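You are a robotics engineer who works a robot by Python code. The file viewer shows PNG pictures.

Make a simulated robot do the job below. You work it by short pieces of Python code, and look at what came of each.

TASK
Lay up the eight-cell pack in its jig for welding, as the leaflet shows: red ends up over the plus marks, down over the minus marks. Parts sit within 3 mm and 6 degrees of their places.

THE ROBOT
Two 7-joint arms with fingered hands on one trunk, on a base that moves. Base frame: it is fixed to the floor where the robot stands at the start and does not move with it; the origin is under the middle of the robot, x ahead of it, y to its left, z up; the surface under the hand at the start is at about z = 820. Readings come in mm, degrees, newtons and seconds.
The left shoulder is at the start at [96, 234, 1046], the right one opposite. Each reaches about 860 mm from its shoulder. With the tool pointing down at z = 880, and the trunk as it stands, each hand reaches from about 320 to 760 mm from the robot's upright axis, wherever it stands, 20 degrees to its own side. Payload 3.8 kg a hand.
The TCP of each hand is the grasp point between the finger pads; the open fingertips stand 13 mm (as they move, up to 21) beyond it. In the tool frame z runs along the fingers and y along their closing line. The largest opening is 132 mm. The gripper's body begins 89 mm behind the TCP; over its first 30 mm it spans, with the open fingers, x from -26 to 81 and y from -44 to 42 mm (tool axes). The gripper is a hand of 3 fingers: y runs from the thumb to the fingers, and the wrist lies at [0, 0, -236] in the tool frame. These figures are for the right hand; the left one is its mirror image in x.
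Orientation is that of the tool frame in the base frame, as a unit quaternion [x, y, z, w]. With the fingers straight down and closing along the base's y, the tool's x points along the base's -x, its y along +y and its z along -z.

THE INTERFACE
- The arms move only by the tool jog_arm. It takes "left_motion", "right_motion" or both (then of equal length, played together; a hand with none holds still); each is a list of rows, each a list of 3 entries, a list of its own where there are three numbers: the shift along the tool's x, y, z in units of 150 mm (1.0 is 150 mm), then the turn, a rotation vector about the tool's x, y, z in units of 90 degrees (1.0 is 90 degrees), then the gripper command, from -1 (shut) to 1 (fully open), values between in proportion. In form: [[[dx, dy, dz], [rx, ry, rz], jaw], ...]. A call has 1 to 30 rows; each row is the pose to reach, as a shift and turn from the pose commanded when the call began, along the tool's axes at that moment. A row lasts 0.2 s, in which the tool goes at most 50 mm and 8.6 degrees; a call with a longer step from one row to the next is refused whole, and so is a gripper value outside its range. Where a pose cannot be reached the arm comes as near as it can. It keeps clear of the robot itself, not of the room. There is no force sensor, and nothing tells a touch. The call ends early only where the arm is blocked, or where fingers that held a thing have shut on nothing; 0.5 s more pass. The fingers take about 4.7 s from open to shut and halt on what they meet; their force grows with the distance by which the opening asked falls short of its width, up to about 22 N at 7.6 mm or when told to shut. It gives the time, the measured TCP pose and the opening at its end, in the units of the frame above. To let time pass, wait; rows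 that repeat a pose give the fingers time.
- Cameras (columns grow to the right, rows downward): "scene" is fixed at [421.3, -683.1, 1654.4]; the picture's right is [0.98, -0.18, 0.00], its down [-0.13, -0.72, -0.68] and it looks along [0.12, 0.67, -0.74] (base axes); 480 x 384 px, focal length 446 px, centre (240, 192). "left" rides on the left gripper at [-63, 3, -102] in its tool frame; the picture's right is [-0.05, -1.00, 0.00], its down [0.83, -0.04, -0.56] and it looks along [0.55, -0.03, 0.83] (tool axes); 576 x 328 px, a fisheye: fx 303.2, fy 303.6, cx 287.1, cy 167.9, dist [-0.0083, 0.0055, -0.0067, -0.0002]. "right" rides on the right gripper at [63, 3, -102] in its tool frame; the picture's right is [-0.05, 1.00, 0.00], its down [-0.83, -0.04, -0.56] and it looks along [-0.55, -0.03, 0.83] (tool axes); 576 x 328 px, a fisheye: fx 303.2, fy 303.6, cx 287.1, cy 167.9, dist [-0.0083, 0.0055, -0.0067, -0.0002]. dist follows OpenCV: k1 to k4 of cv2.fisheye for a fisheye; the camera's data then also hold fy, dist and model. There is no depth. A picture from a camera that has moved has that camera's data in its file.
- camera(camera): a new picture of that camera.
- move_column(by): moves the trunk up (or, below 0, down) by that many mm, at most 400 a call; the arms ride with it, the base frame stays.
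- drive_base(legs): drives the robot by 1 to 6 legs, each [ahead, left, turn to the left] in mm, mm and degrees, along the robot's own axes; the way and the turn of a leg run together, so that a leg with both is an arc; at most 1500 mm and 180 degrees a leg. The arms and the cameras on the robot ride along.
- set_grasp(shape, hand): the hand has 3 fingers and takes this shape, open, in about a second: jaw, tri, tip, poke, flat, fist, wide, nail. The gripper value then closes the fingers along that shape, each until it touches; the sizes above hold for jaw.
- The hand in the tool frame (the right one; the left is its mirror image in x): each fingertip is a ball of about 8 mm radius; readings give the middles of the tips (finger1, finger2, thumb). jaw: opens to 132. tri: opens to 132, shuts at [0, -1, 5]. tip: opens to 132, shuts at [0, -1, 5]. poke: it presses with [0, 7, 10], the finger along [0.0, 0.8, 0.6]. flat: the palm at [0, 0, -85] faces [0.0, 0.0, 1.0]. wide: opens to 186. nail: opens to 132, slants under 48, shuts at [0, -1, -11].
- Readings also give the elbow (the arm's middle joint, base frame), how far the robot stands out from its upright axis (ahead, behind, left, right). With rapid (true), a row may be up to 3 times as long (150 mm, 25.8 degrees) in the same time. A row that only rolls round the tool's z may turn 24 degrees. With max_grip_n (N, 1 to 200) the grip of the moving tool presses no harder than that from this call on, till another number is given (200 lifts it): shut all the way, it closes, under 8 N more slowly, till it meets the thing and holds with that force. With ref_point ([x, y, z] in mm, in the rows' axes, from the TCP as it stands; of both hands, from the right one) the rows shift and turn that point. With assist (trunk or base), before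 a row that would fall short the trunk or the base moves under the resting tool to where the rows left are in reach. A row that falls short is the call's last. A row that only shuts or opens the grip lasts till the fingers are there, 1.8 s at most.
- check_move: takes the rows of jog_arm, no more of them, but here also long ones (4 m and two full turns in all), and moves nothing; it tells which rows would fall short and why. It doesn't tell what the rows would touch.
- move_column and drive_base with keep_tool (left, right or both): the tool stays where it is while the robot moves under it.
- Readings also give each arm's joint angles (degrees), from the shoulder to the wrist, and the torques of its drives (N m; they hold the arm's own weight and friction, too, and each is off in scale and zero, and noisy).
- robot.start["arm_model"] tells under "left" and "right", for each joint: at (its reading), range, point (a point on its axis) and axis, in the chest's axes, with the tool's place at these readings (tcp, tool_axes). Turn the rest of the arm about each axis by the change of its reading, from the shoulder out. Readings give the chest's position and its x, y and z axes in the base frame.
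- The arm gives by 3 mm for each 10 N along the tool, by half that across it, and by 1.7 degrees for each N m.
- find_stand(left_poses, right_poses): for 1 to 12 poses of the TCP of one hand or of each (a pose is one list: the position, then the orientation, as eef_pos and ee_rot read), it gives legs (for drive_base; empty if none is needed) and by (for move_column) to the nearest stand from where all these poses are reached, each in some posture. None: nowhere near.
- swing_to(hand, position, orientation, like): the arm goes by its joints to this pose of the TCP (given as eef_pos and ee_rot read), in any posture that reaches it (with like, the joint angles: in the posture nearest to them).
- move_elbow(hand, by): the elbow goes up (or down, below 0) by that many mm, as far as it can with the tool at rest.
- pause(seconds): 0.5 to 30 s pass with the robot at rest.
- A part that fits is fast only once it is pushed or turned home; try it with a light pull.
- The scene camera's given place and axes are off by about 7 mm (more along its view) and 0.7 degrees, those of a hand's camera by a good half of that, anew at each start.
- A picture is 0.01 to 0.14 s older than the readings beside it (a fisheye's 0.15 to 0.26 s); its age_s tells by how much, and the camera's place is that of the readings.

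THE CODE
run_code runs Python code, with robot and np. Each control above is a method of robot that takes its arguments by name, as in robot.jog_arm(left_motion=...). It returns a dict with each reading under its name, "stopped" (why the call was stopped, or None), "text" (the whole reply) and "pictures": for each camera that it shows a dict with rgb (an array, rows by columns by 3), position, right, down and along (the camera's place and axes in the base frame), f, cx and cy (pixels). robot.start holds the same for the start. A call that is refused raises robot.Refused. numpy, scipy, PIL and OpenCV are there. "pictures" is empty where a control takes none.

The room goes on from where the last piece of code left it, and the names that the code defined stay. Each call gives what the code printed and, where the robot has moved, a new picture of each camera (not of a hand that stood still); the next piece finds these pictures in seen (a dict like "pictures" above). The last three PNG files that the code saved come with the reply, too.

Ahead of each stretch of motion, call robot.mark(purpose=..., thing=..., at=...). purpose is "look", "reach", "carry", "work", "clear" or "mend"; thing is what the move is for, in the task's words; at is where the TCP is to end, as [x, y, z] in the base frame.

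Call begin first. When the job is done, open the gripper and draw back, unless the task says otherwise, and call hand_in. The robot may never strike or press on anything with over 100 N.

Request:
begin()

```text
The code runs in /workdir/runs/start0.
t: 0.0
left_eef_pos: [495.9, 305.5, 1038.3]
left_ee_rot: [-0.001, 1.0, 0.0, 0.0]
left_grip_width: 131.9
left_shape: jaw
left_fingertips: [[-11.8, 73.9, 3.7], [12.5, 73.9, 4.5], [-0.5, -75.2, 3.9]]
left_joint angles: [123.6, 82.9, -58.7, 94.1, -71.8, 115.2, -44.3]
left_joint torques: [10.06, 2.24, 6.86, -0.42, -0.13, 0.12, -0.21]
left_elbow: [291.4, 475.8, 1141.0]
right_eef_pos: [357.8, -103.8, 1125.4]
right_ee_rot: [0.0, 1.0, -0.001, 0.0]
right_grip_width: 132.0
right_shape: jaw
right_fingertips: [[12.4, 74.2, 5.4], [-11.8, 74.1, 4.4], [-0.3, -75.1, 4.1]]
right_joint angles: [144.8, 61.1, -56.3, 104.9, 130.5, -115.2, 0.9]
right_joint torques: [9.14, 1.88, 3.52, -3.37, 0.14, 0.05, 0.08]
right_elbow: [338.5, -364.9, 1216.9]
trunk travel left (down, up): [-339.0, 142.0]
robot x, y, heading: [0.7, -2.0, -0.3]
stands out: [583.0, 280.0, 545.0, 436.0]
chest position: [49.1, -0.5, 1039.2]
chest axes: [[0.8668, 0.0, -0.4987], [0.0, 1.0, 0.0], [0.4987, 0.0, 0.8668]]
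at 0 s; pictures: scene, right, left
```

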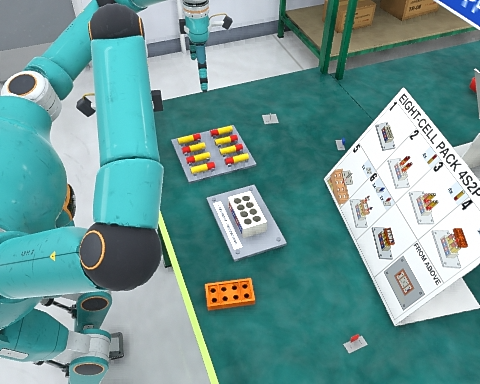

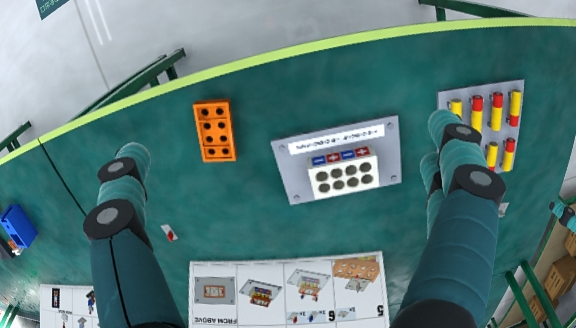

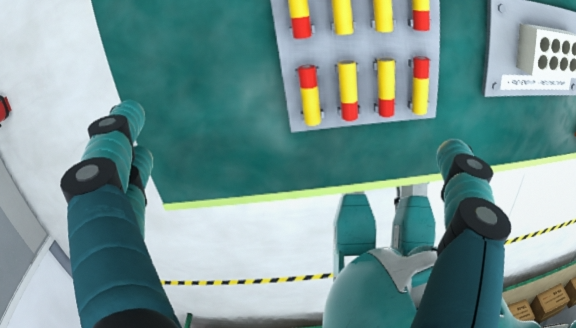

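```python
from PIL import Image
import cv2, json
print(robot.start.keys())
P=robot.start['pictures']
for k,p in P.items():
    print(k,{a:b for a,b in p.items() if a!='rgb'})
def up(rgb,box=None,s=3,name='a.png',rot=0):
    im=Image.fromarray(np.asarray(rgb).astype(np.uint8))
    if box: im=im.crop(box)
    im=im.resize((int(im.width*s),int(im.height*s)),Image.LANCZOS)
    if rot: im=im.rotate(rot,expand=True)
    im.save(name)
up(P['scene']['rgb'],None,3,'a.png')
up(P['scene']['rgb'],(315,80,480,335),6,'b.png')
up(P['right']['rgb'],None,3,'c.png',180)
print(robot.start['arm_model'])
```

```text
dict_keys(['stopped', 'text', 't', 'left_eef_pos', 'left_ee_rot', 'left_grip_width', 'left_shape', 'left_fingertips', 'left_joint angles', 'left_joint torques', 'left_elbow', 'right_eef_pos', 'right_ee_rot', 'right_grip_width', 'right_shape', 'right_fingertips', 'right_joint angles', 'right_joint torques', 'right_elbow', 'trunk travel left (down, up)', 'robot x, y, heading', 'stands out', 'chest position', 'chest axes', 'pictures', 'arm_model'])
scene {'position': array([ 421.3, -683.1, 1654.4]), 'right': array([ 0.9839, -0.1785,  0.    ]), 'down': array([-0.1313, -0.7239, -0.6773]), 'along': array([ 0.1209,  0.6665, -0.7357]), 'f': 445.7, 'cx': 240.0, 'cy': 192.0, 'age_s': 0.043}
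right {'position': array([ 293.2,  -99.8, 1228.5]), 'right': array([ 0.0521,  0.9986, -0.001 ]), 'down': array([ 0.8301, -0.0428,  0.5559]), 'along': array([ 0.5552, -0.0298, -0.8312]), 'f': 303.2, 'cx': 287.1, 'cy': 167.9, 'fy': 303.6, 'dist': array([-0.0083,  0.0055, -0.0067, -0.0002]), 'model': 'fisheye', 'age_s': 0.217}
left {'position': array([ 558.1,  309.7, 1140.8]), 'right': array([ 0.0541, -0.9986,  0.0011]), 'down': array([-0.8315, -0.0444,  0.5537]), 'along': array([-0.5529, -0.0309, -0.8327]), 'f': 303.2, 'cx': 287.1, 'cy': 167.9, 'fy': 303.6, 'dist': array([-0.0083,  0.0055, -0.0067, -0.0002]), 'model': 'fisheye', 'age_s': 0.178}
{'left': {'at': [123.59, 82.92, -58.73, 94.11, -71.8, 115.16, -44.28], 'range': [[-66.0, 170.0], [-23.0, 147.0], [-147.0, 147.0], [2.0, 144.0], [-164.0, 164.0], [-115.0, 115.0], [-172.0, 172.0]], 'point': [[20.0, 173.9, 0.0], [37.0, 233.5, 30.3], [70.1, 311.3, 77.3], [158.1, 475.2, 208.5], [201.0, 436.0, 289.6], [269.1, 305.1, 428.1], [296.5, 305.1, 380.4]], 'axis': [[0.0, -0.9553, -0.2955], [-0.5533, -0.2462, 0.7958], [-0.3424, -0.8037, -0.4867], [0.8671, -0.0708, -0.4931], [-0.3364, 0.6469, -0.6844], [0.6199, 0.6991, 0.3562], [-0.4986, 0.0005, 0.8668]], 'slides': [False, False, False, False, False, False, False], 'tcp': [386.9, 305.0, 223.2], 'tool_axes': [[-0.8668, -0.0014, -0.4986], [-0.001, 1.0, -0.0012], [0.4986, -0.0005, -0.8668]]}, 'right': {'at': [144.85, 61.1, -56.28, 104.9, 130.52, -115.16, 0.92], 'range': [[-66.0, 170.0], [-23.0, 147.0], [-147.0, 147.0], [2.0, 144.0], [-164.0, 164.0], [-115.0, 115.0], [-172.0, 172.0]], 'point': [[20.0, -173.9, 0.0], [31.7, -232.0, 35.4], [71.9, -279.2, 109.7], [161.9, -365.6, 300.0], [151.5, -287.2, 360.9], [106.1, -104.1, 434.1], [133.5, -104.1, 386.4]], 'axis': [[0.0, -0.9553, 0.2955],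 [0.8176, -0.1701, -0.5501], [0.4148, -0.4884, 0.7677], [-0.9017, -0.3336, 0.275], [-0.2243, 0.9048, 0.362], [0.8668, 0.0155, 0.4985], [0.4985, 0.0005, -0.8669]], 'slides': [False, False, False, False, False, False, False], 'tcp': [223.9, -104.0, 229.2], 'tool_axes': [[-0.8669, 0.0005, -0.4985], [0.0002, 1.0, 0.0007], [0.4985, 0.0005, -0.8669]]}}
at 0 s; pictures: a.png, b.png, c.png
```

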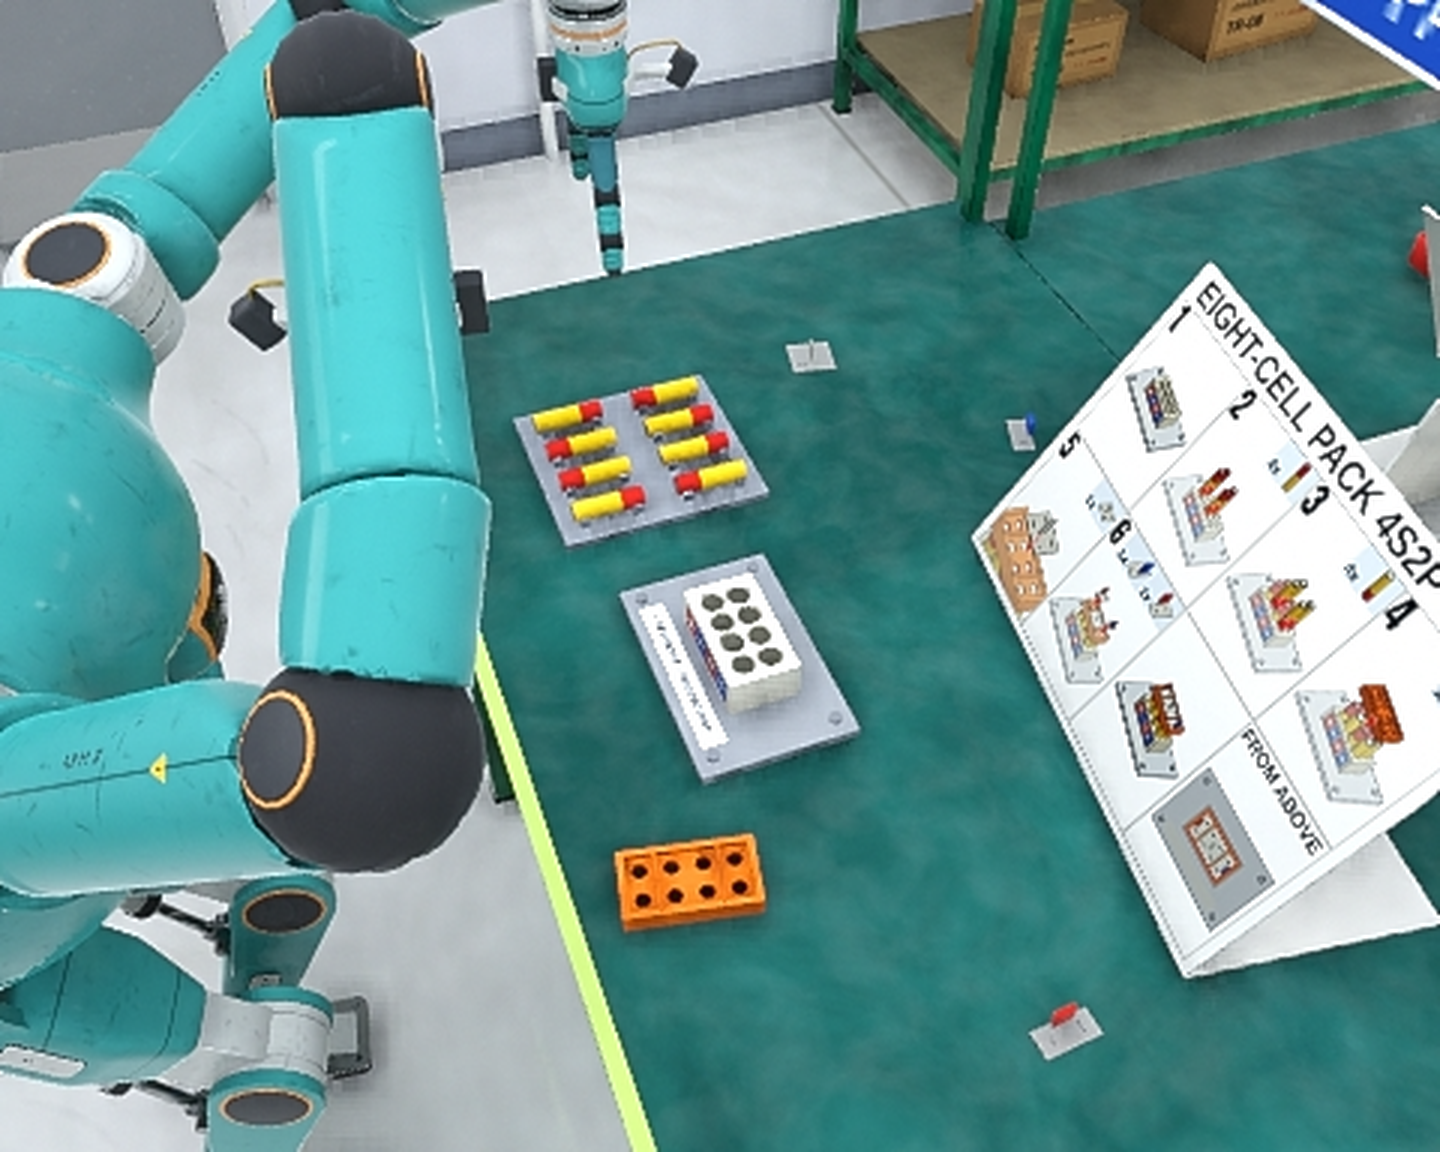

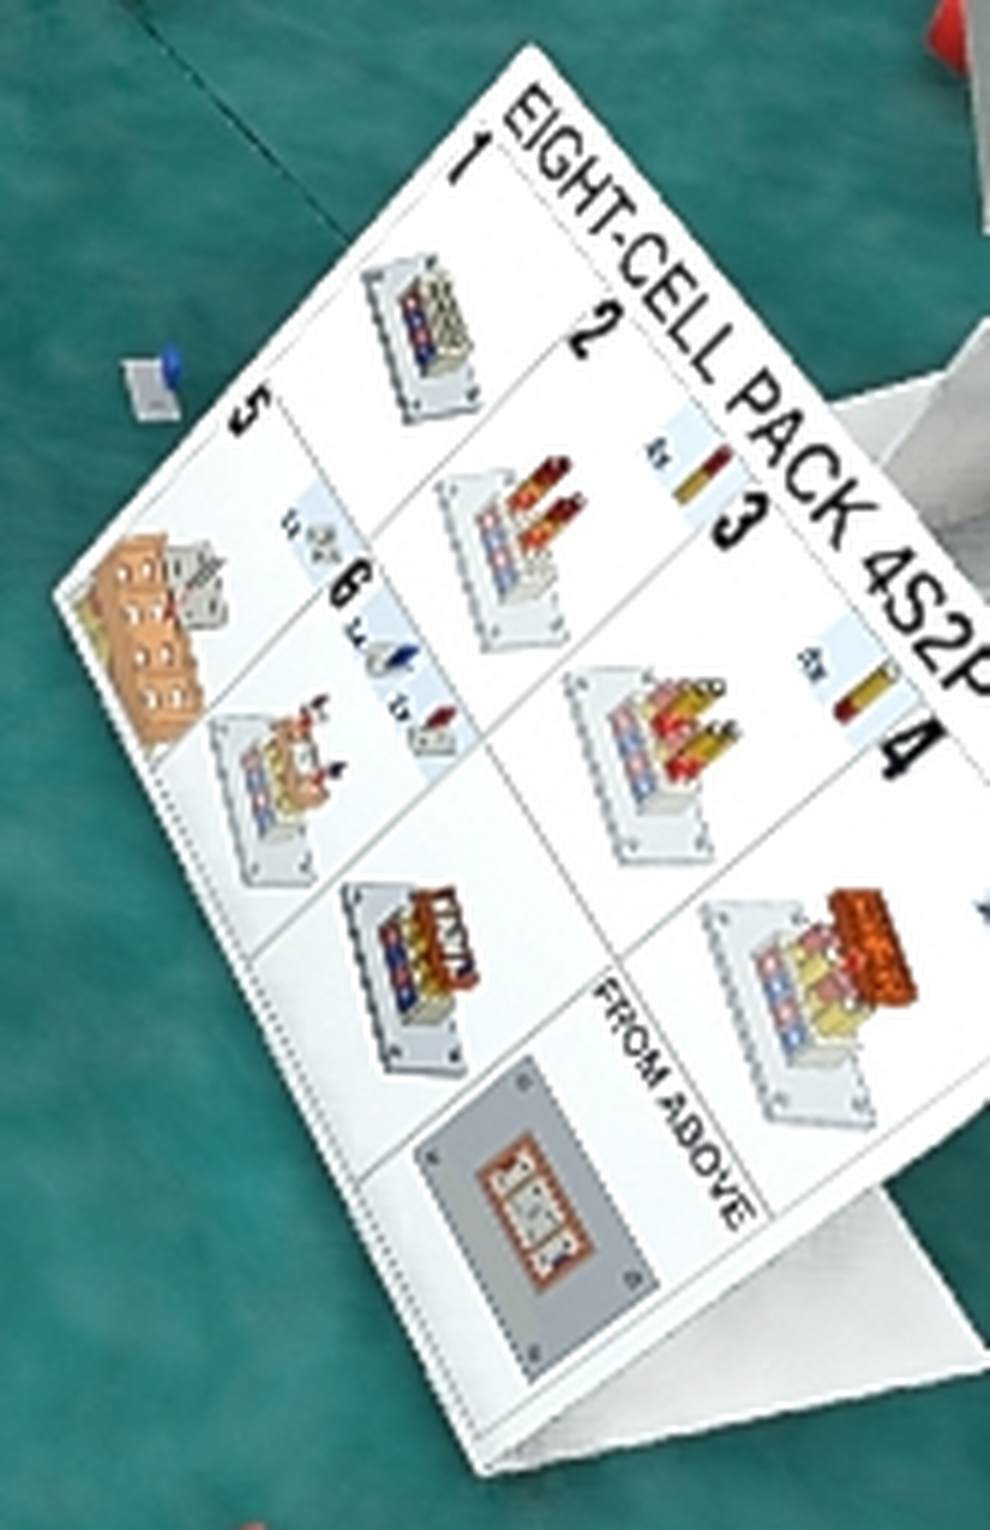

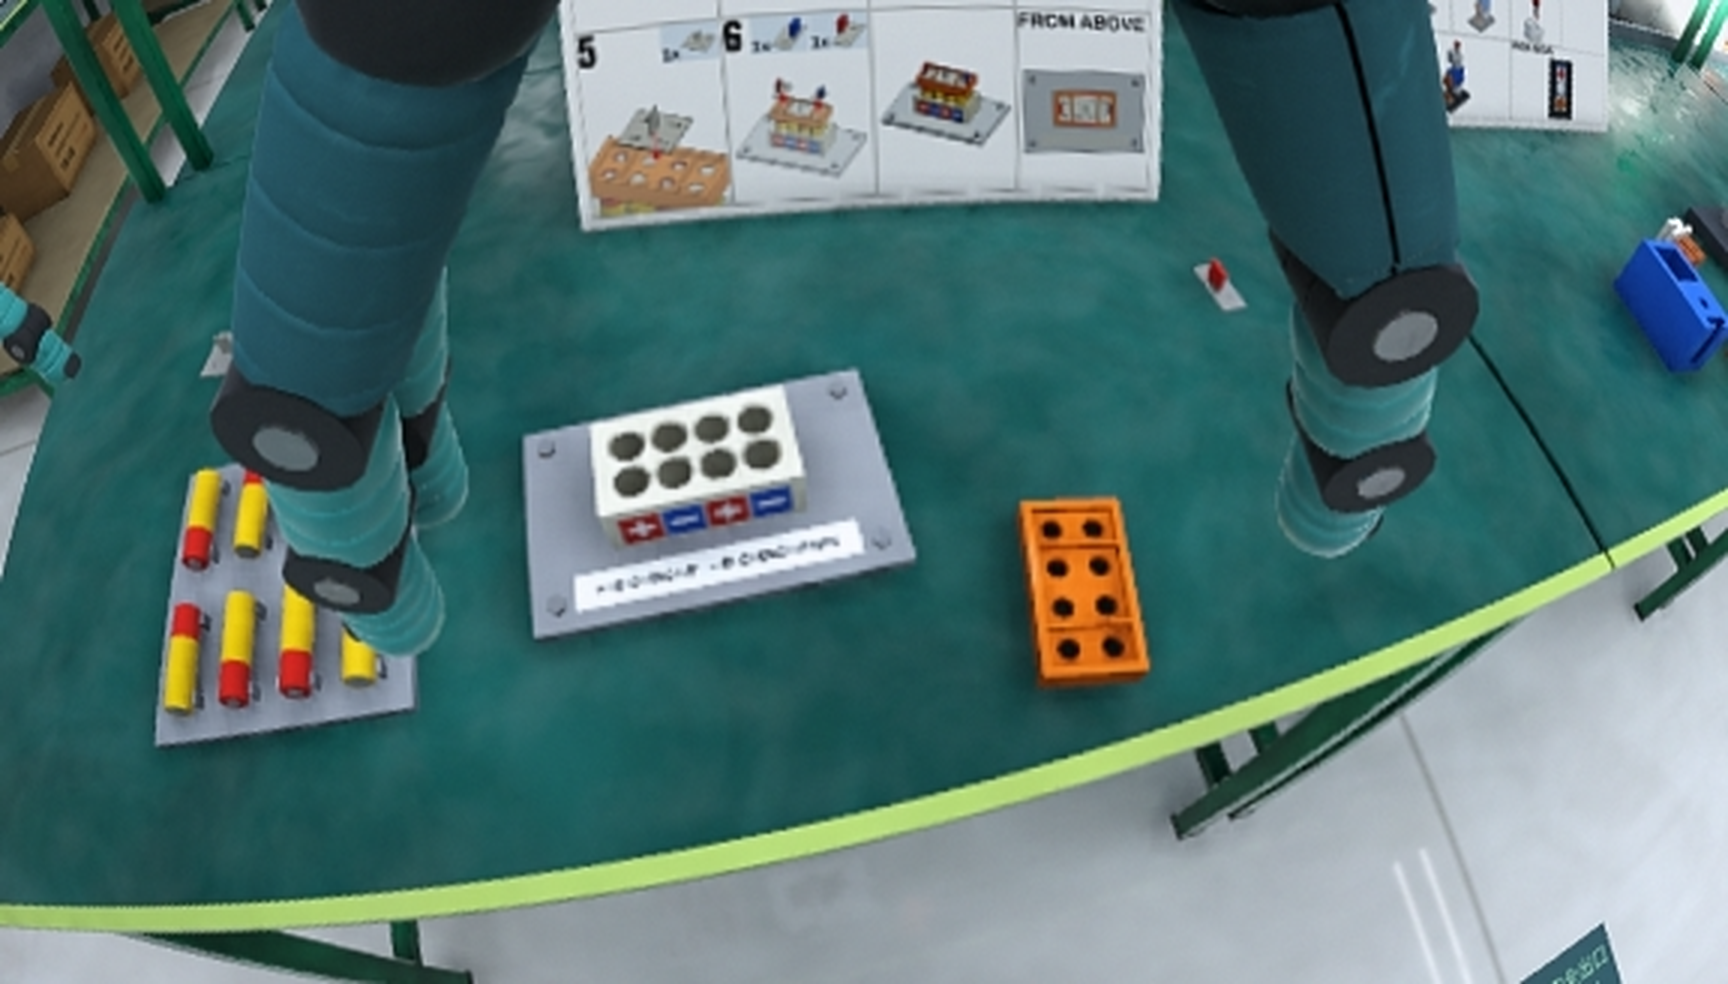

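```python
from scipy.spatial.transform import Rotation as Rot
def cam(name,n=1):
    ps=[robot.camera(camera=name) for _ in range(n)]
    ps=[p['pictures'][name] for p in ps]
    p=dict(ps[-1]); p['rgb']=np.mean([q['rgb'].astype(float) for q in ps],axis=0)
    return p
def axes(p): return np.array([p['right'],p['down'],p['along']],float)
def proj(p,X):
    X=np.asarray(X,float); c=(X-p['position'])@axes(p).T
    if p.get('model')=='fisheye':
        r=np.hypot(c[...,0],c[...,1]); th=np.arctan2(r,c[...,2]); k=p['dist']
        td=th*(1+k[0]*th**2+k[1]*th**4+k[2]*th**6+k[3]*th**8); s=td/np.maximum(r,1e-9)
        return np.stack([p['cx']+p['f']*c[...,0]*s,p['cy']+p['fy']*c[...,1]*s],-1)
    return np.stack([p['cx']+p['f']*c[...,0]/c[...,2],p['cy']+p['f']*c[...,1]/c[...,2]],-1)
def ray(p,uv):
    uv=np.asarray(uv,float)
    x=(uv[...,0]-p['cx'])/p['f']; y=(uv[...,1]-p['cy'])/p.get('fy',p['f'])
    if p.get('model')=='fisheye':
        td=np.hypot(x,y); th=td.copy(); k=p['dist']
        for _ in range(20): th=td/(1+k[0]*th**2+k[1]*th**4+k[2]*th**6+k[3]*th**8)
        s=np.sin(th)/np.maximum(td,1e-9); c=np.stack([x*s,y*s,np.cos(th)],-1)
    else:
        c=np.stack([x,y,np.ones_like(x)],-1); c/=np.linalg.norm(c,axis=-1,keepdims=True)
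    return c@axes(p)
def onz(p,uv,z):
    d=ray(p,uv); t=(z-p['position'][2])/d[...,2]
    return p['position']+d*t[...,None]
def tri(obs):
    A=np.zeros((3,3));b=np.zeros(3)
    for p,uv in obs:
        d=ray(p,uv);M=np.eye(3)-np.outer(d,d);A+=M;b+=M@p['position']
    X=np.linalg.solve(A,b)
    return X,[np.round(proj(p,X)-uv,1) for p,uv in obs]
def plane(p,O,U,V,w,h,s):
    a,b=np.meshgrid(np.arange(int(w*s))/s,np.arange(int(h*s))/s)
    X=np.asarray(O)+a[...,None]*np.asarray(U)+b[...,None]*np.asarray(V)
    uv=proj(p,X).astype(np.float32)
    return np.clip(cv2.remap(np.asarray(p['rgb']).astype(np.float32),uv[...,0],uv[...,1],cv2.INTER_CUBIC),0,255).astype(np.uint8)
S0=cam('scene',8);R0=cam('right',8);L0=cam('left',8)
print(np.abs(S0['rgb']-P['scene']['rgb']).mean())
# leaflet homography
src=np.float32([[403.3,87],[325,179.5],[395.7,325.5]])
bl=onz(S0,[324,179.5],820);br=onz(S0,[395.5,325.5],820);print(bl,br)
print(tri([(S0,[324,179.5]),(R0,[576-585/3,328-230/3])]),tri([(S0,[395.5,325.5]),(R0,[576-1160/3,328-198/3])]))
U=(br-bl)/np.linalg.norm(br-bl)
d=ray(S0,[403.3,87]);t=((bl-S0['position'])@U)/(d@U);tl=S0['position']+t*d;print(tl)
V=(bl-tl)/np.linalg.norm(bl-tl)
Image.fromarray(plane(S0,tl,U,V,np.linalg.norm(br-bl),np.linalg.norm(bl-tl),3.6)).save('a.png')
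up(R0['rgb'],(180,245,395,328),8,'b.png',180)
up(L0['rgb'],None,3,'c.png')
```

```text
0.6813279893663194
[782.22564149  77.32128201 820.        ] [ 798.99118243 -338.70211659  820.        ]
(array([779.48068306,  70.92669412, 828.09721571]), [array([ 0.1, -0.3]), array([-0.2, -0.4])]) (array([ 796.06691088, -341.55426116,  828.36312996]), [array([ 0.3, -0.4]), array([-0.2, -0.3])])
[ 930.13288869   83.28187225 1082.18655644]
at 0 s; pictures: a.png, b.png, c.png
```

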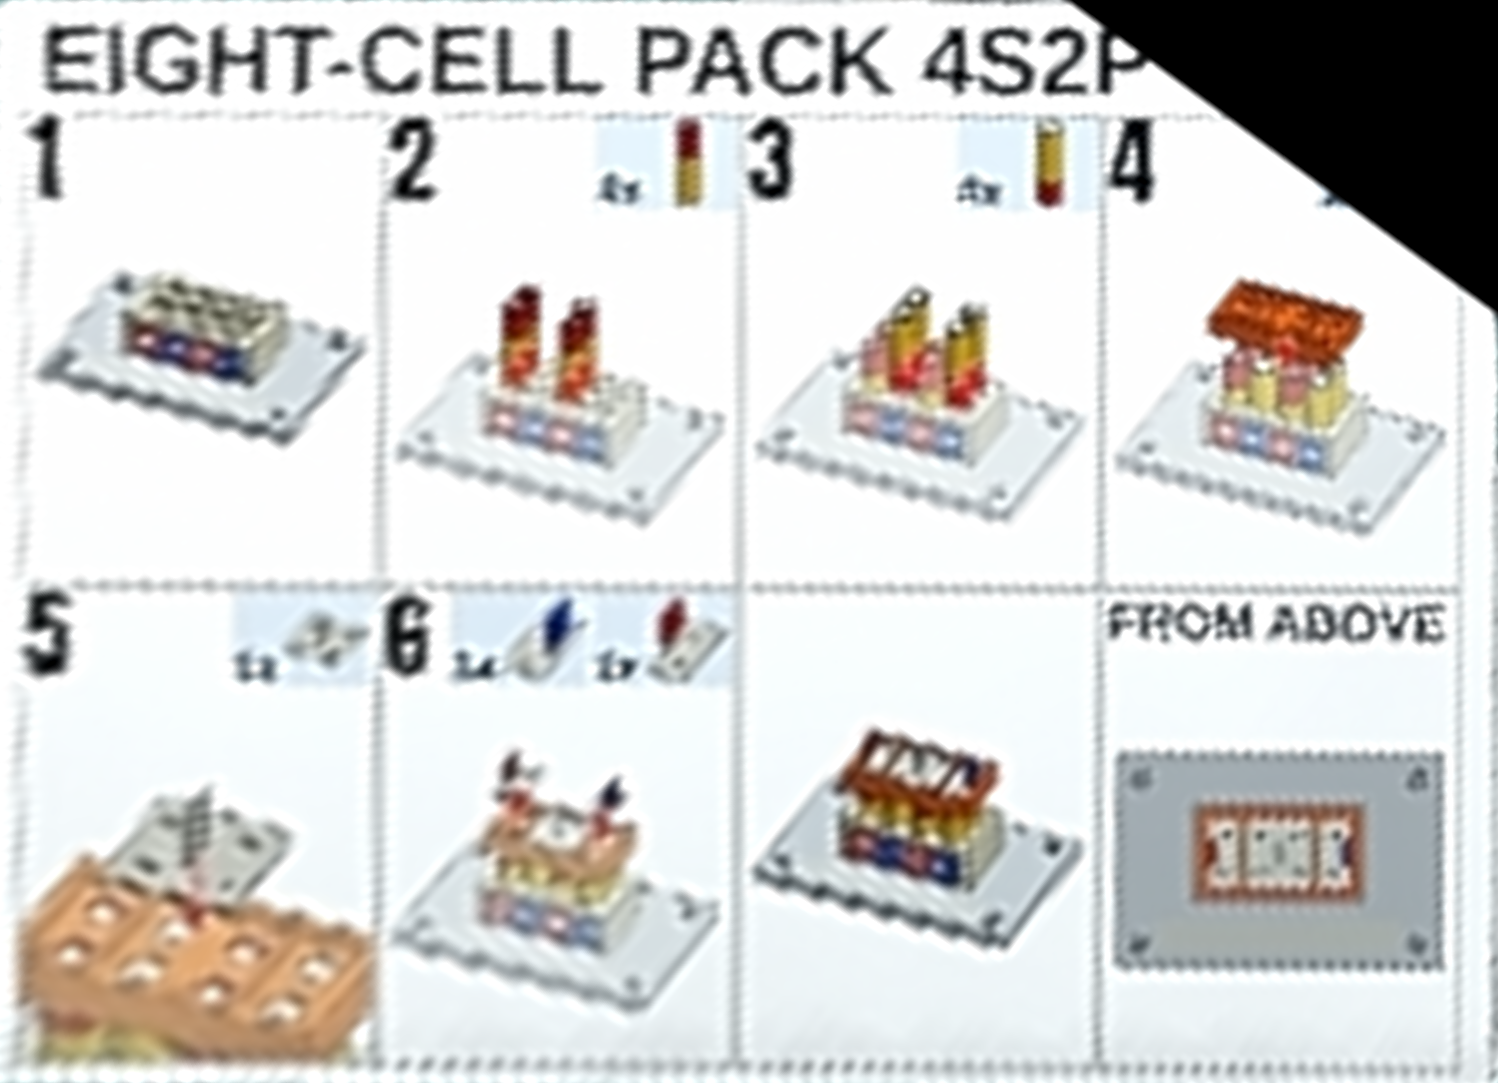

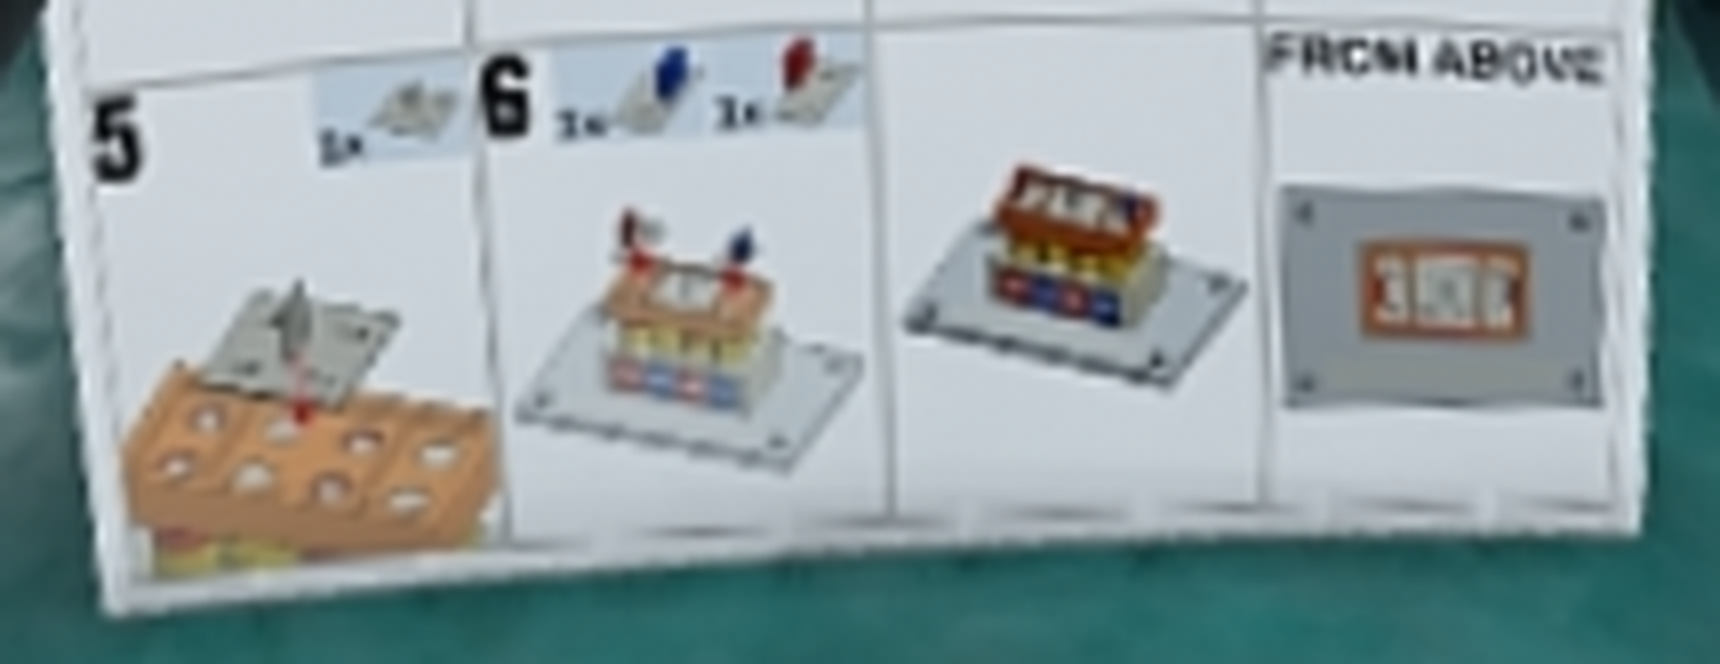

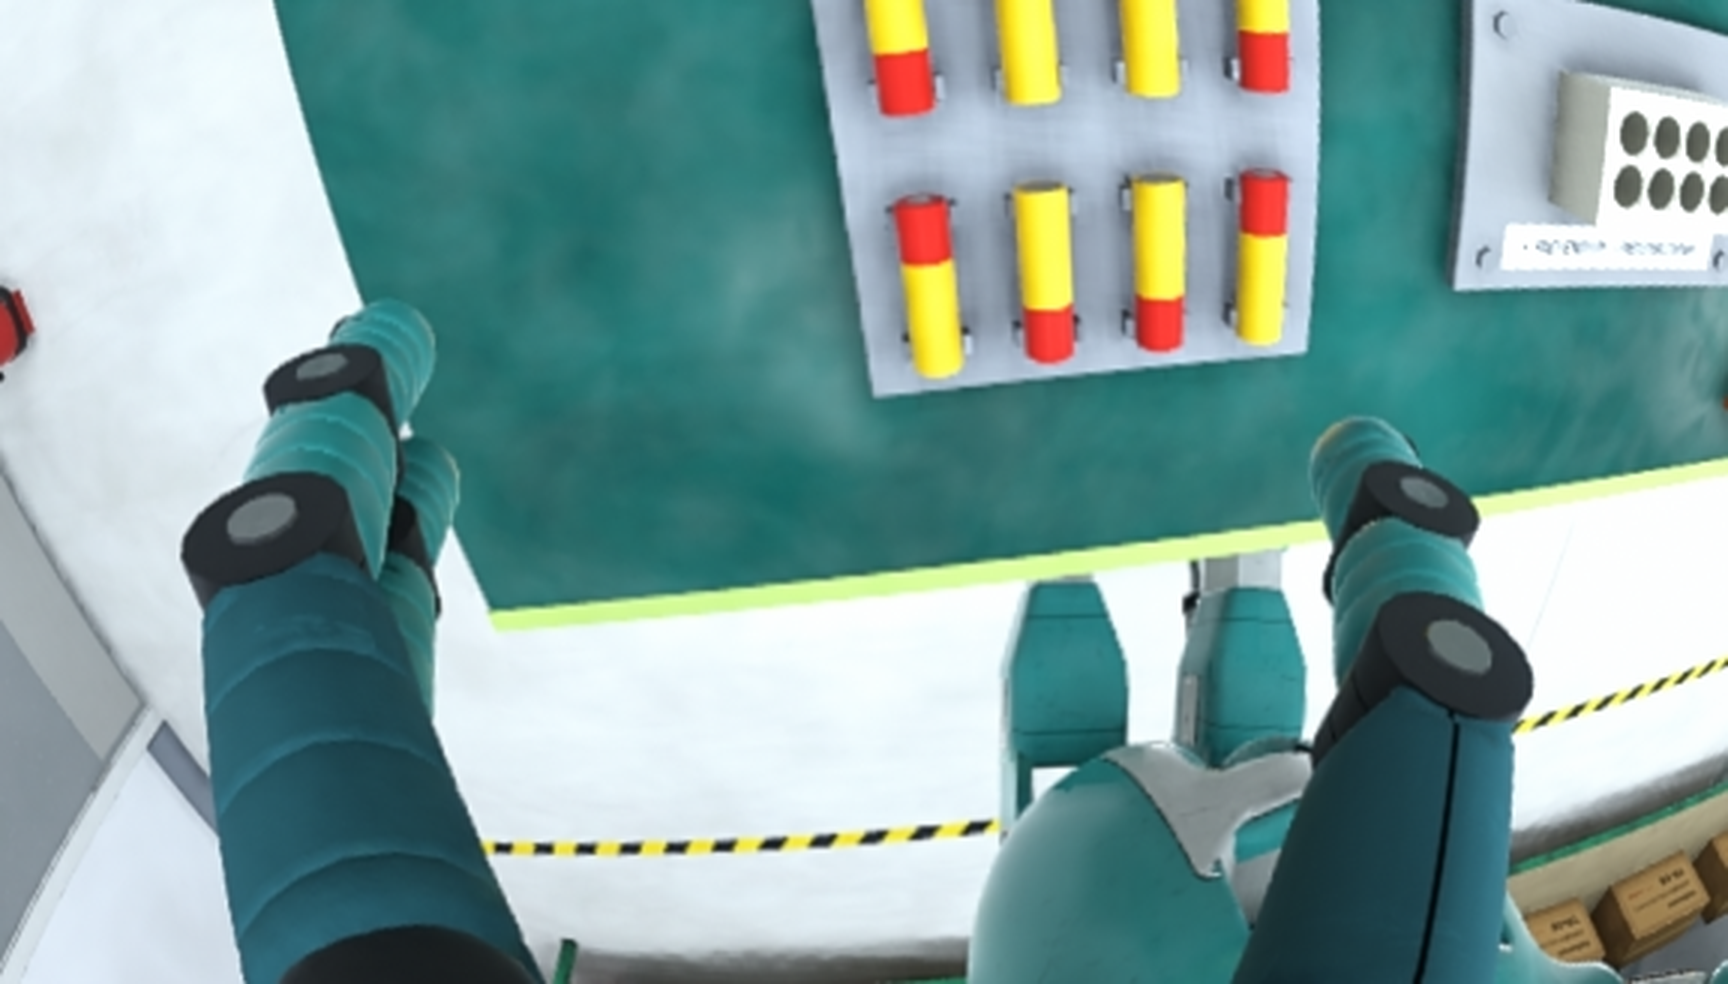

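```python
from PIL import ImageDraw
def zoom(p,box,s,name=None,grid=10,pts=None):
    im=Image.fromarray(np.clip(p['rgb'],0,255).astype(np.uint8)).crop(box)
    im=im.resize((int(im.width*s),int(im.height*s)),Image.BICUBIC);d=ImageDraw.Draw(im)
    if grid:
        for u in range((box[0]//grid+1)*grid,box[2],grid):
            x=(u-box[0]+.5)*s;d.line([x,0,x,8],fill=(255,0,255));d.text((x+2,8),str(u),fill=(255,0,255))
        for v in range((box[1]//grid+1)*grid,box[3],grid):
            y=(v-box[1]+.5)*s;d.line([0,y,8,y],fill=(255,0,255));d.text((9,y-4),str(v),fill=(255,0,255))
    if pts is not None:
        for u,v in np.reshape(pts,(-1,2)):
            x=(u-box[0]+.5)*s;y=(v-box[1]+.5)*s;d.ellipse([x-1,y-1,x+1,y+1],fill=(255,0,255))
    if name: im.save(name)
    return im
zoom(S0,(165,115,305,320),7,'a.png')
zoom(R0,(180,70,540,250),5,'b.png')
zoom(L0,(265,0,576,140),6,'c.png')
```

```text
at 0 s; pictures: a.png, b.png, c.png
```

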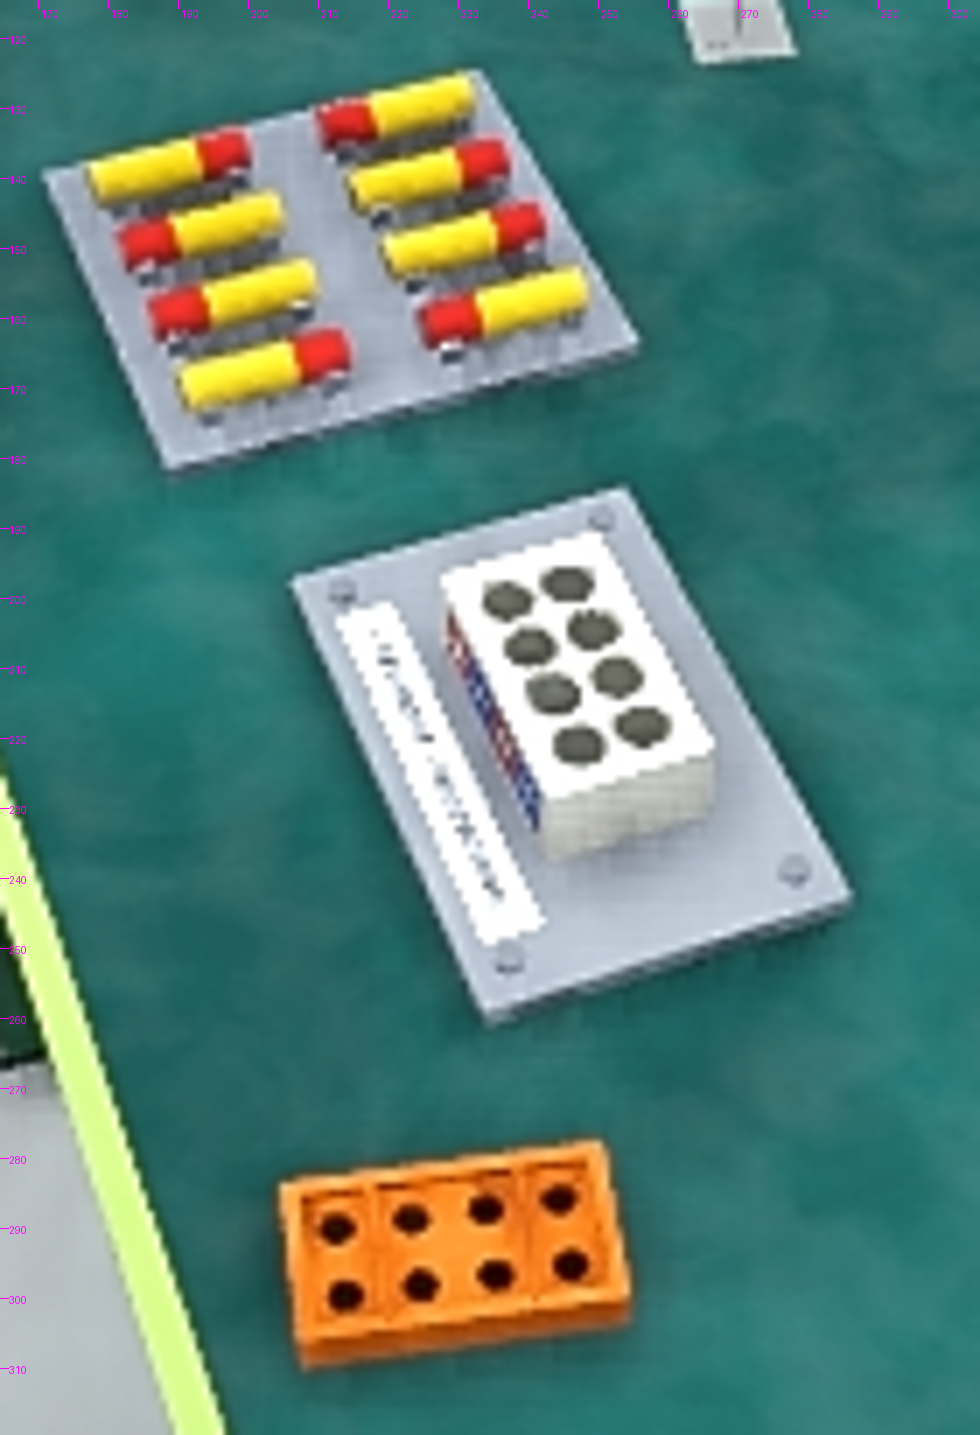

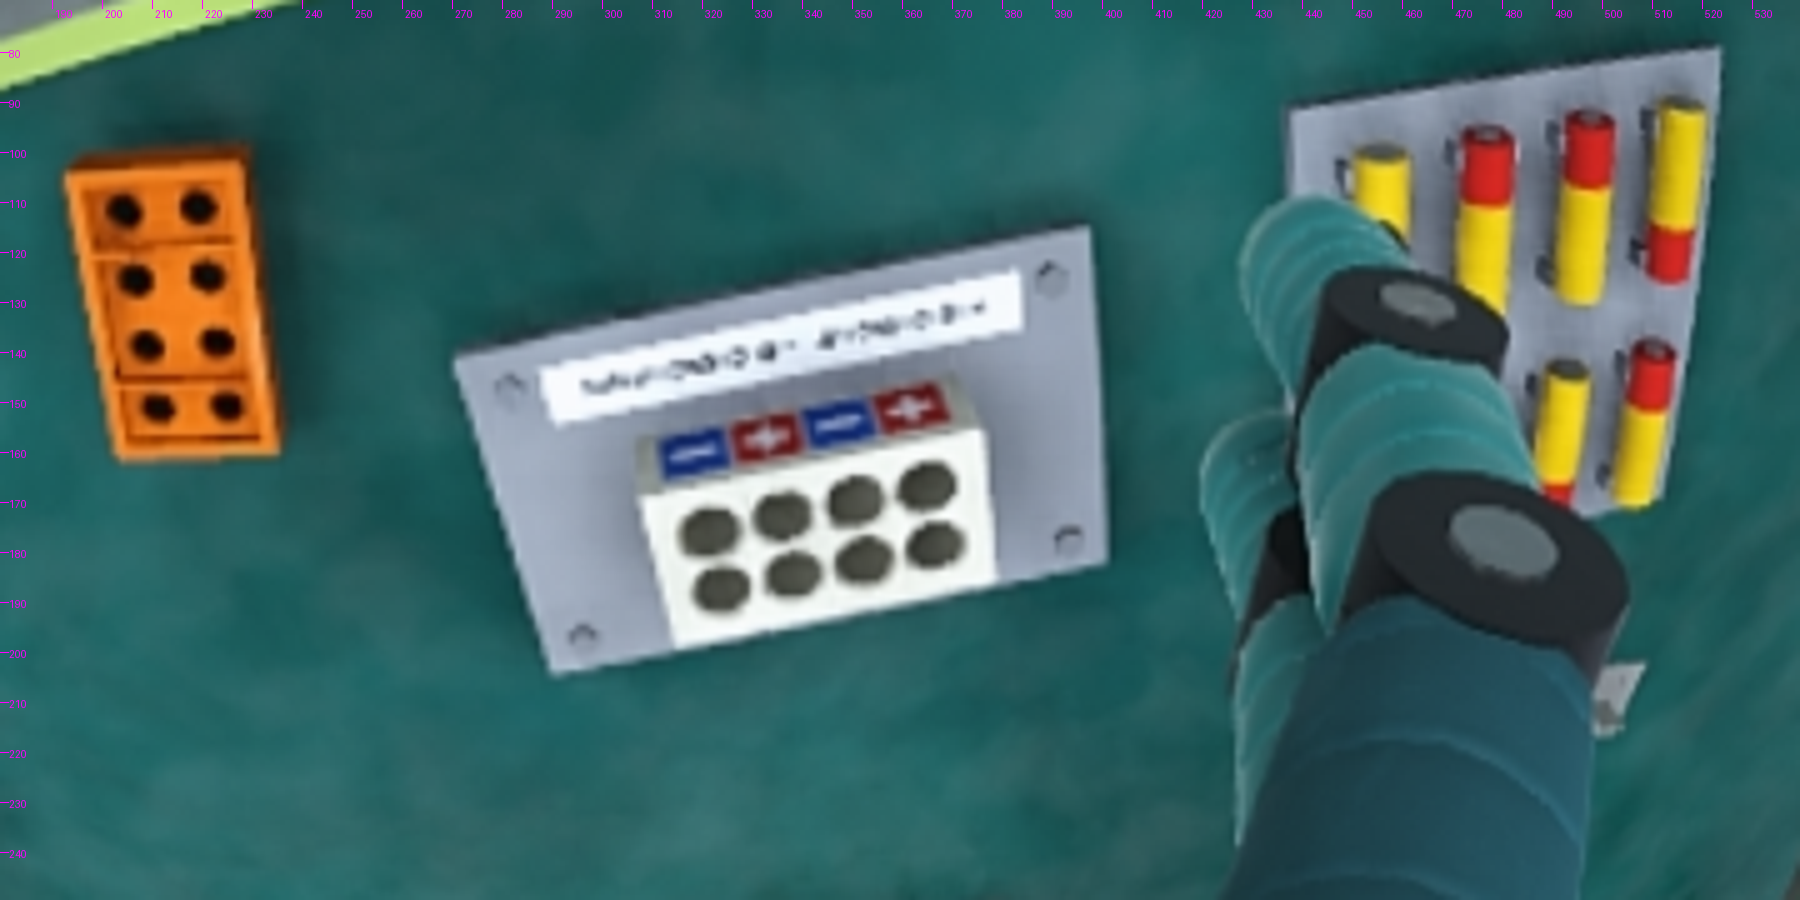

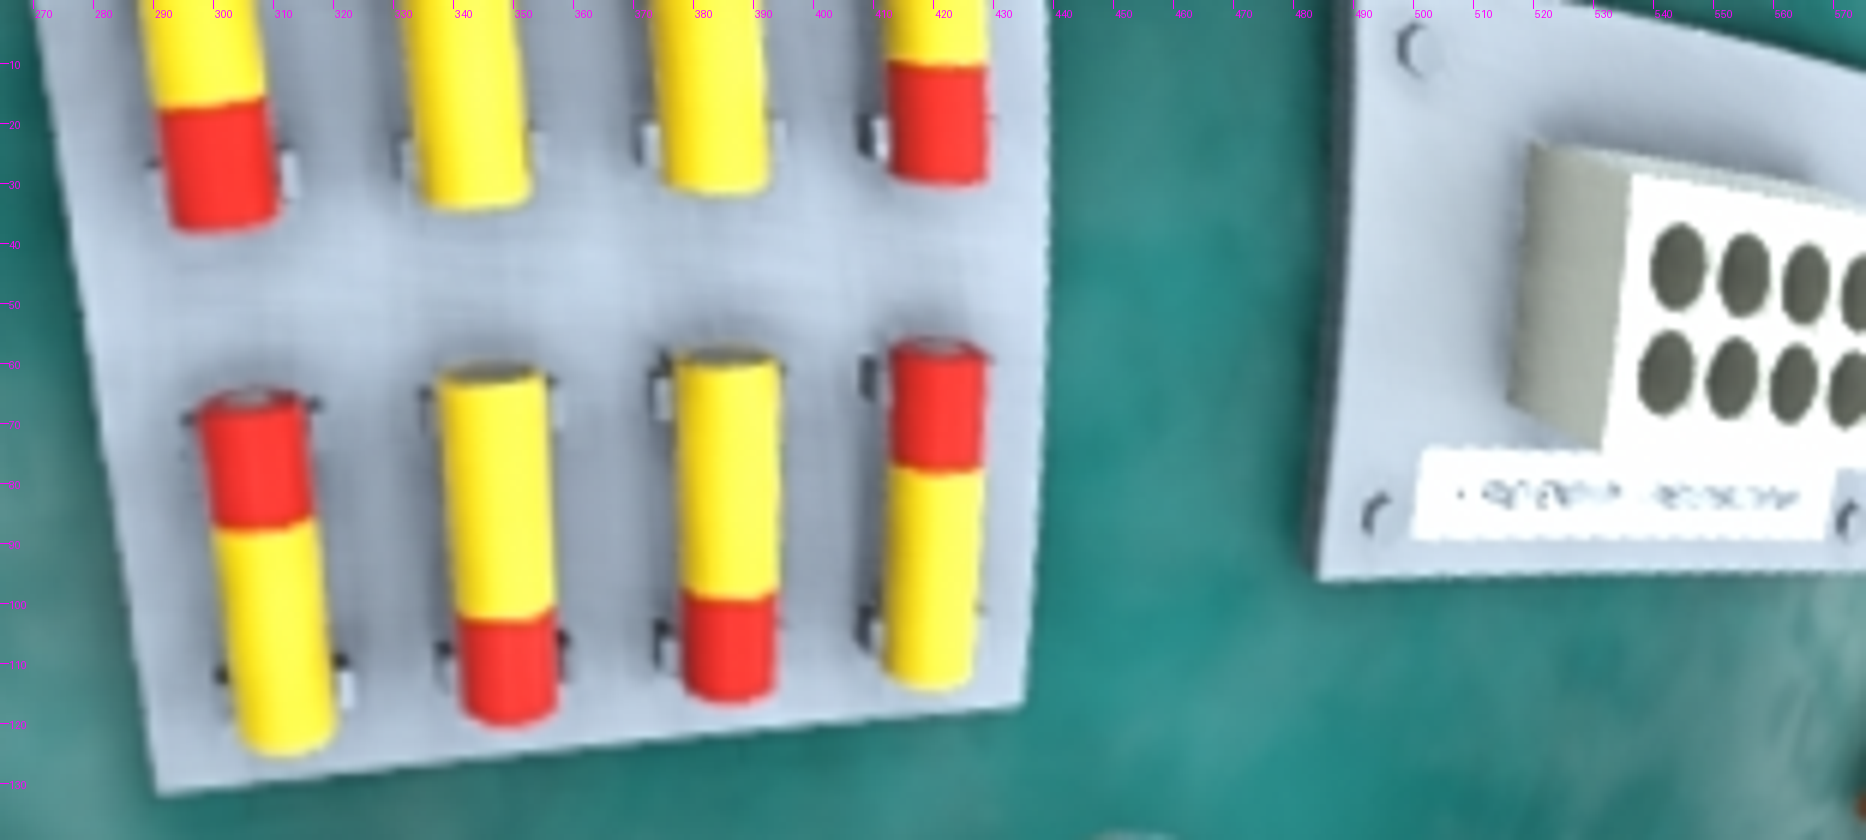

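```python
np.set_printoptions(precision=1,suppress=True,linewidth=160)
def zs(x,y): return np.array([165+x/7-.5,115+y/7-.5])
def zr(x,y): return np.array([180+x/5-.5,70+y/5-.5])
def zl(x,y): return np.array([265+x/6-.5,y/6-.5])
O={ # holes: col 0 = left (+y) ; n near, f far
'h0n':[(507,601),(927,485),(1666,373)],'h0f':[(567,583),(935,544),(1679,267)],
'h1n':[(530,647),(855,500),(1732,378)],'h1f':[(593,630),(864,559),(1744,276)],
'h2n':[(553,694),(782,516),(1793,384)],'h2f':[(618,677),(793,573),(1806,284)],
'h3n':[(579,745),(709,531),None],'h3f':[(643,726),(721,589),None],
'pl_nl':[(291,581),(1090,227),(1318,581)],'pl_fl':[(626,486),(1108,563),None],'pl_nr':[(487,1018),(454,360),None],'pl_fr':[(852,897),(552,677),None],
'bk_nl':[(440,578),(984,427),(1603,451)],'bk_fl':[(597,532),(996,581),(1633,174)],'bk_nr':[(549,797),(641,496),None],'bk_fr':[(714,745),(677,649),None],
'tr_nl':[(42,174),(1721,47),(158,797)],'tr_nr':[(168,469),(1290,111),(1025,705)],'tr_fl':[(478,69),(1662,497),None],
'c_nr':[(299,1342),(65,173),None],'c_nl':[(278,1184),(245,159),None],'c_fl':[(604,1140),(280,454),None],'c_fr':[(631,1296),(116,462),None],
'ch0':[(338,1228),(198,207),None],'ch1':[(345,1296),(124,211),None],'ch6':[(559,1199),(227,405),None],'ch7':[(571,1265),(158,408),None],
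}
for k,v in O.items():
    obs=[(p,f(*q)) for p,f,q in zip((S0,R0,L0),(zs,zr,zl),v) if q]
    print(k,*tri(obs), tri(obs[1:])[0] if len(obs)==3 else '')
for n,uv in dict(mid=(270,118),blue=(340,144.5),red=(355,344)).items(): print(n,onz(S0,uv,824))
```

```text
h0n [540.    4.8 863.8] [array([0.5, 0.9]), array([ 1.9, -0.2]), array([0.8, 0.8])] [541.1   2.9 861.1]
h0f [561.7   9.1 864.1] [array([0.6, 0.8]), array([ 1.7, -0.1]), array([0.7, 0.9])] [563.    7.3 861.4]
h1n [544.1 -17.  864. ] [array([0.6, 0.9]), array([ 1.8, -0.1]), array([0.7, 1. ])] [545.4 -19.  861.2]
h1f [566.  -12.8 863.8] [array([0.5, 0.8]), array([ 1.6, -0.2]), array([0.8, 0.7])] [567.2 -14.7 861.3]
h2n [548.1 -38.7 864.5] [array([0.7, 0.9]), array([ 1.9, -0.3]), array([0.8, 1.1])] [549.6 -40.8 861.6]
h2f [570.2 -34.7 864. ] [array([0.5, 0.8]), array([1.6, 0. ]), array([0.6, 0.9])] [571.5 -36.7 861.4]
h3n [550.  -63.1 869.4] [array([-0.2,  0.3]), array([0.4, 0.4])] 
h3f [571.8 -59.  869.2] [array([-0.2,  0.4]), array([0.4, 0.5])] 
pl_nl [471.7  57.5 830.6] [array([0.6, 0.6]), array([ 1.6, -0.7]), array([0.9, 0.4])] [472.4  56.4 828.5]
pl_fl [595.2  78.5 835.6] [array([-0.1,  0.3]), array([0.4, 0.3])] 
pl_nr [ 507.7 -136.5  834. ] [array([ 0.2, -0.2]), array([-0.1, -0.4])] 
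pl_fr [ 631.1 -113.1  835.8] [array([ 0.1, -0.1]), array([-0. , -0.1])] 
bk_nl [519.9  19.2 864.7] [array([0.7, 0.6]), array([ 1.4, -0.3]), array([0.5, 1. ])] [521.   17.9 862.6]
bk_fl [575.9  29.9 865.2] [array([0.5, 0.7]), array([ 1.5, -0.3]), array([0.8, 0.7])] [577.1  28.4 862.9]
bk_nr [536.4 -82.8 870. ] [array([-0.2,  0.3]), array([0.4, 0.5])] 
bk_fr [592.4 -72.5 871.4] [array([-0.1,  0.3]), array([0.4, 0.4])] 
tr_nl [400.8 295.6 828.5] [array([0.4, 0.8]), array([ 1.8, -0.3]), array([ 0.8, -0.5])] [401.  295.2 826.4]
tr_nr [434.3 121.1 828.7] [array([0.6, 0.9]), array([ 2. , -0.4]), array([0.9, 0.3])] [434.7 119.9 826. ]
tr_fl [583.5 327.3 832.1] [array([0.1, 0.4]), array([0.6, 0.2])] 
c_nr [ 435.7 -241.1  842. ] [array([ 0.5, -0.4]), array([-0.3, -0.8])] 
c_nl [ 436.3 -188.6  842. ] [array([ 0.5, -0.4]), array([-0.3, -0.8])] 
c_fl [ 533.6 -191.5  841.6] [array([ 0., -0.]), array([0.1, 0. ])] 
c_fr [ 531.9 -244.1  842.8] [array([ 0.4, -0.4]), array([-0.3, -0.5])] 
ch0 [ 451.4 -204.7  838.6] [array([ 0.3, -0.2]), array([-0.2, -0.4])] 
ch1 [ 450.6 -226.9  838.3] [array([ 0.4, -0.3]), array([-0.3, -0.6])] 
ch6 [ 517.3 -206.4  837.7] [array([ 0.1, -0.1]), array([-0.1, -0.2])] 
ch7 [ 516.9 -228.4  837.5] [array([ 0.2, -0.2]), array([-0.1, -0.3])] 
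mid [699.7 349.1 824. ]
blue [866.4 197.5 824. ]
red [ 704.8 -362.2  824. ]
at 0 s; pictures: none, as the robot has not moved
```

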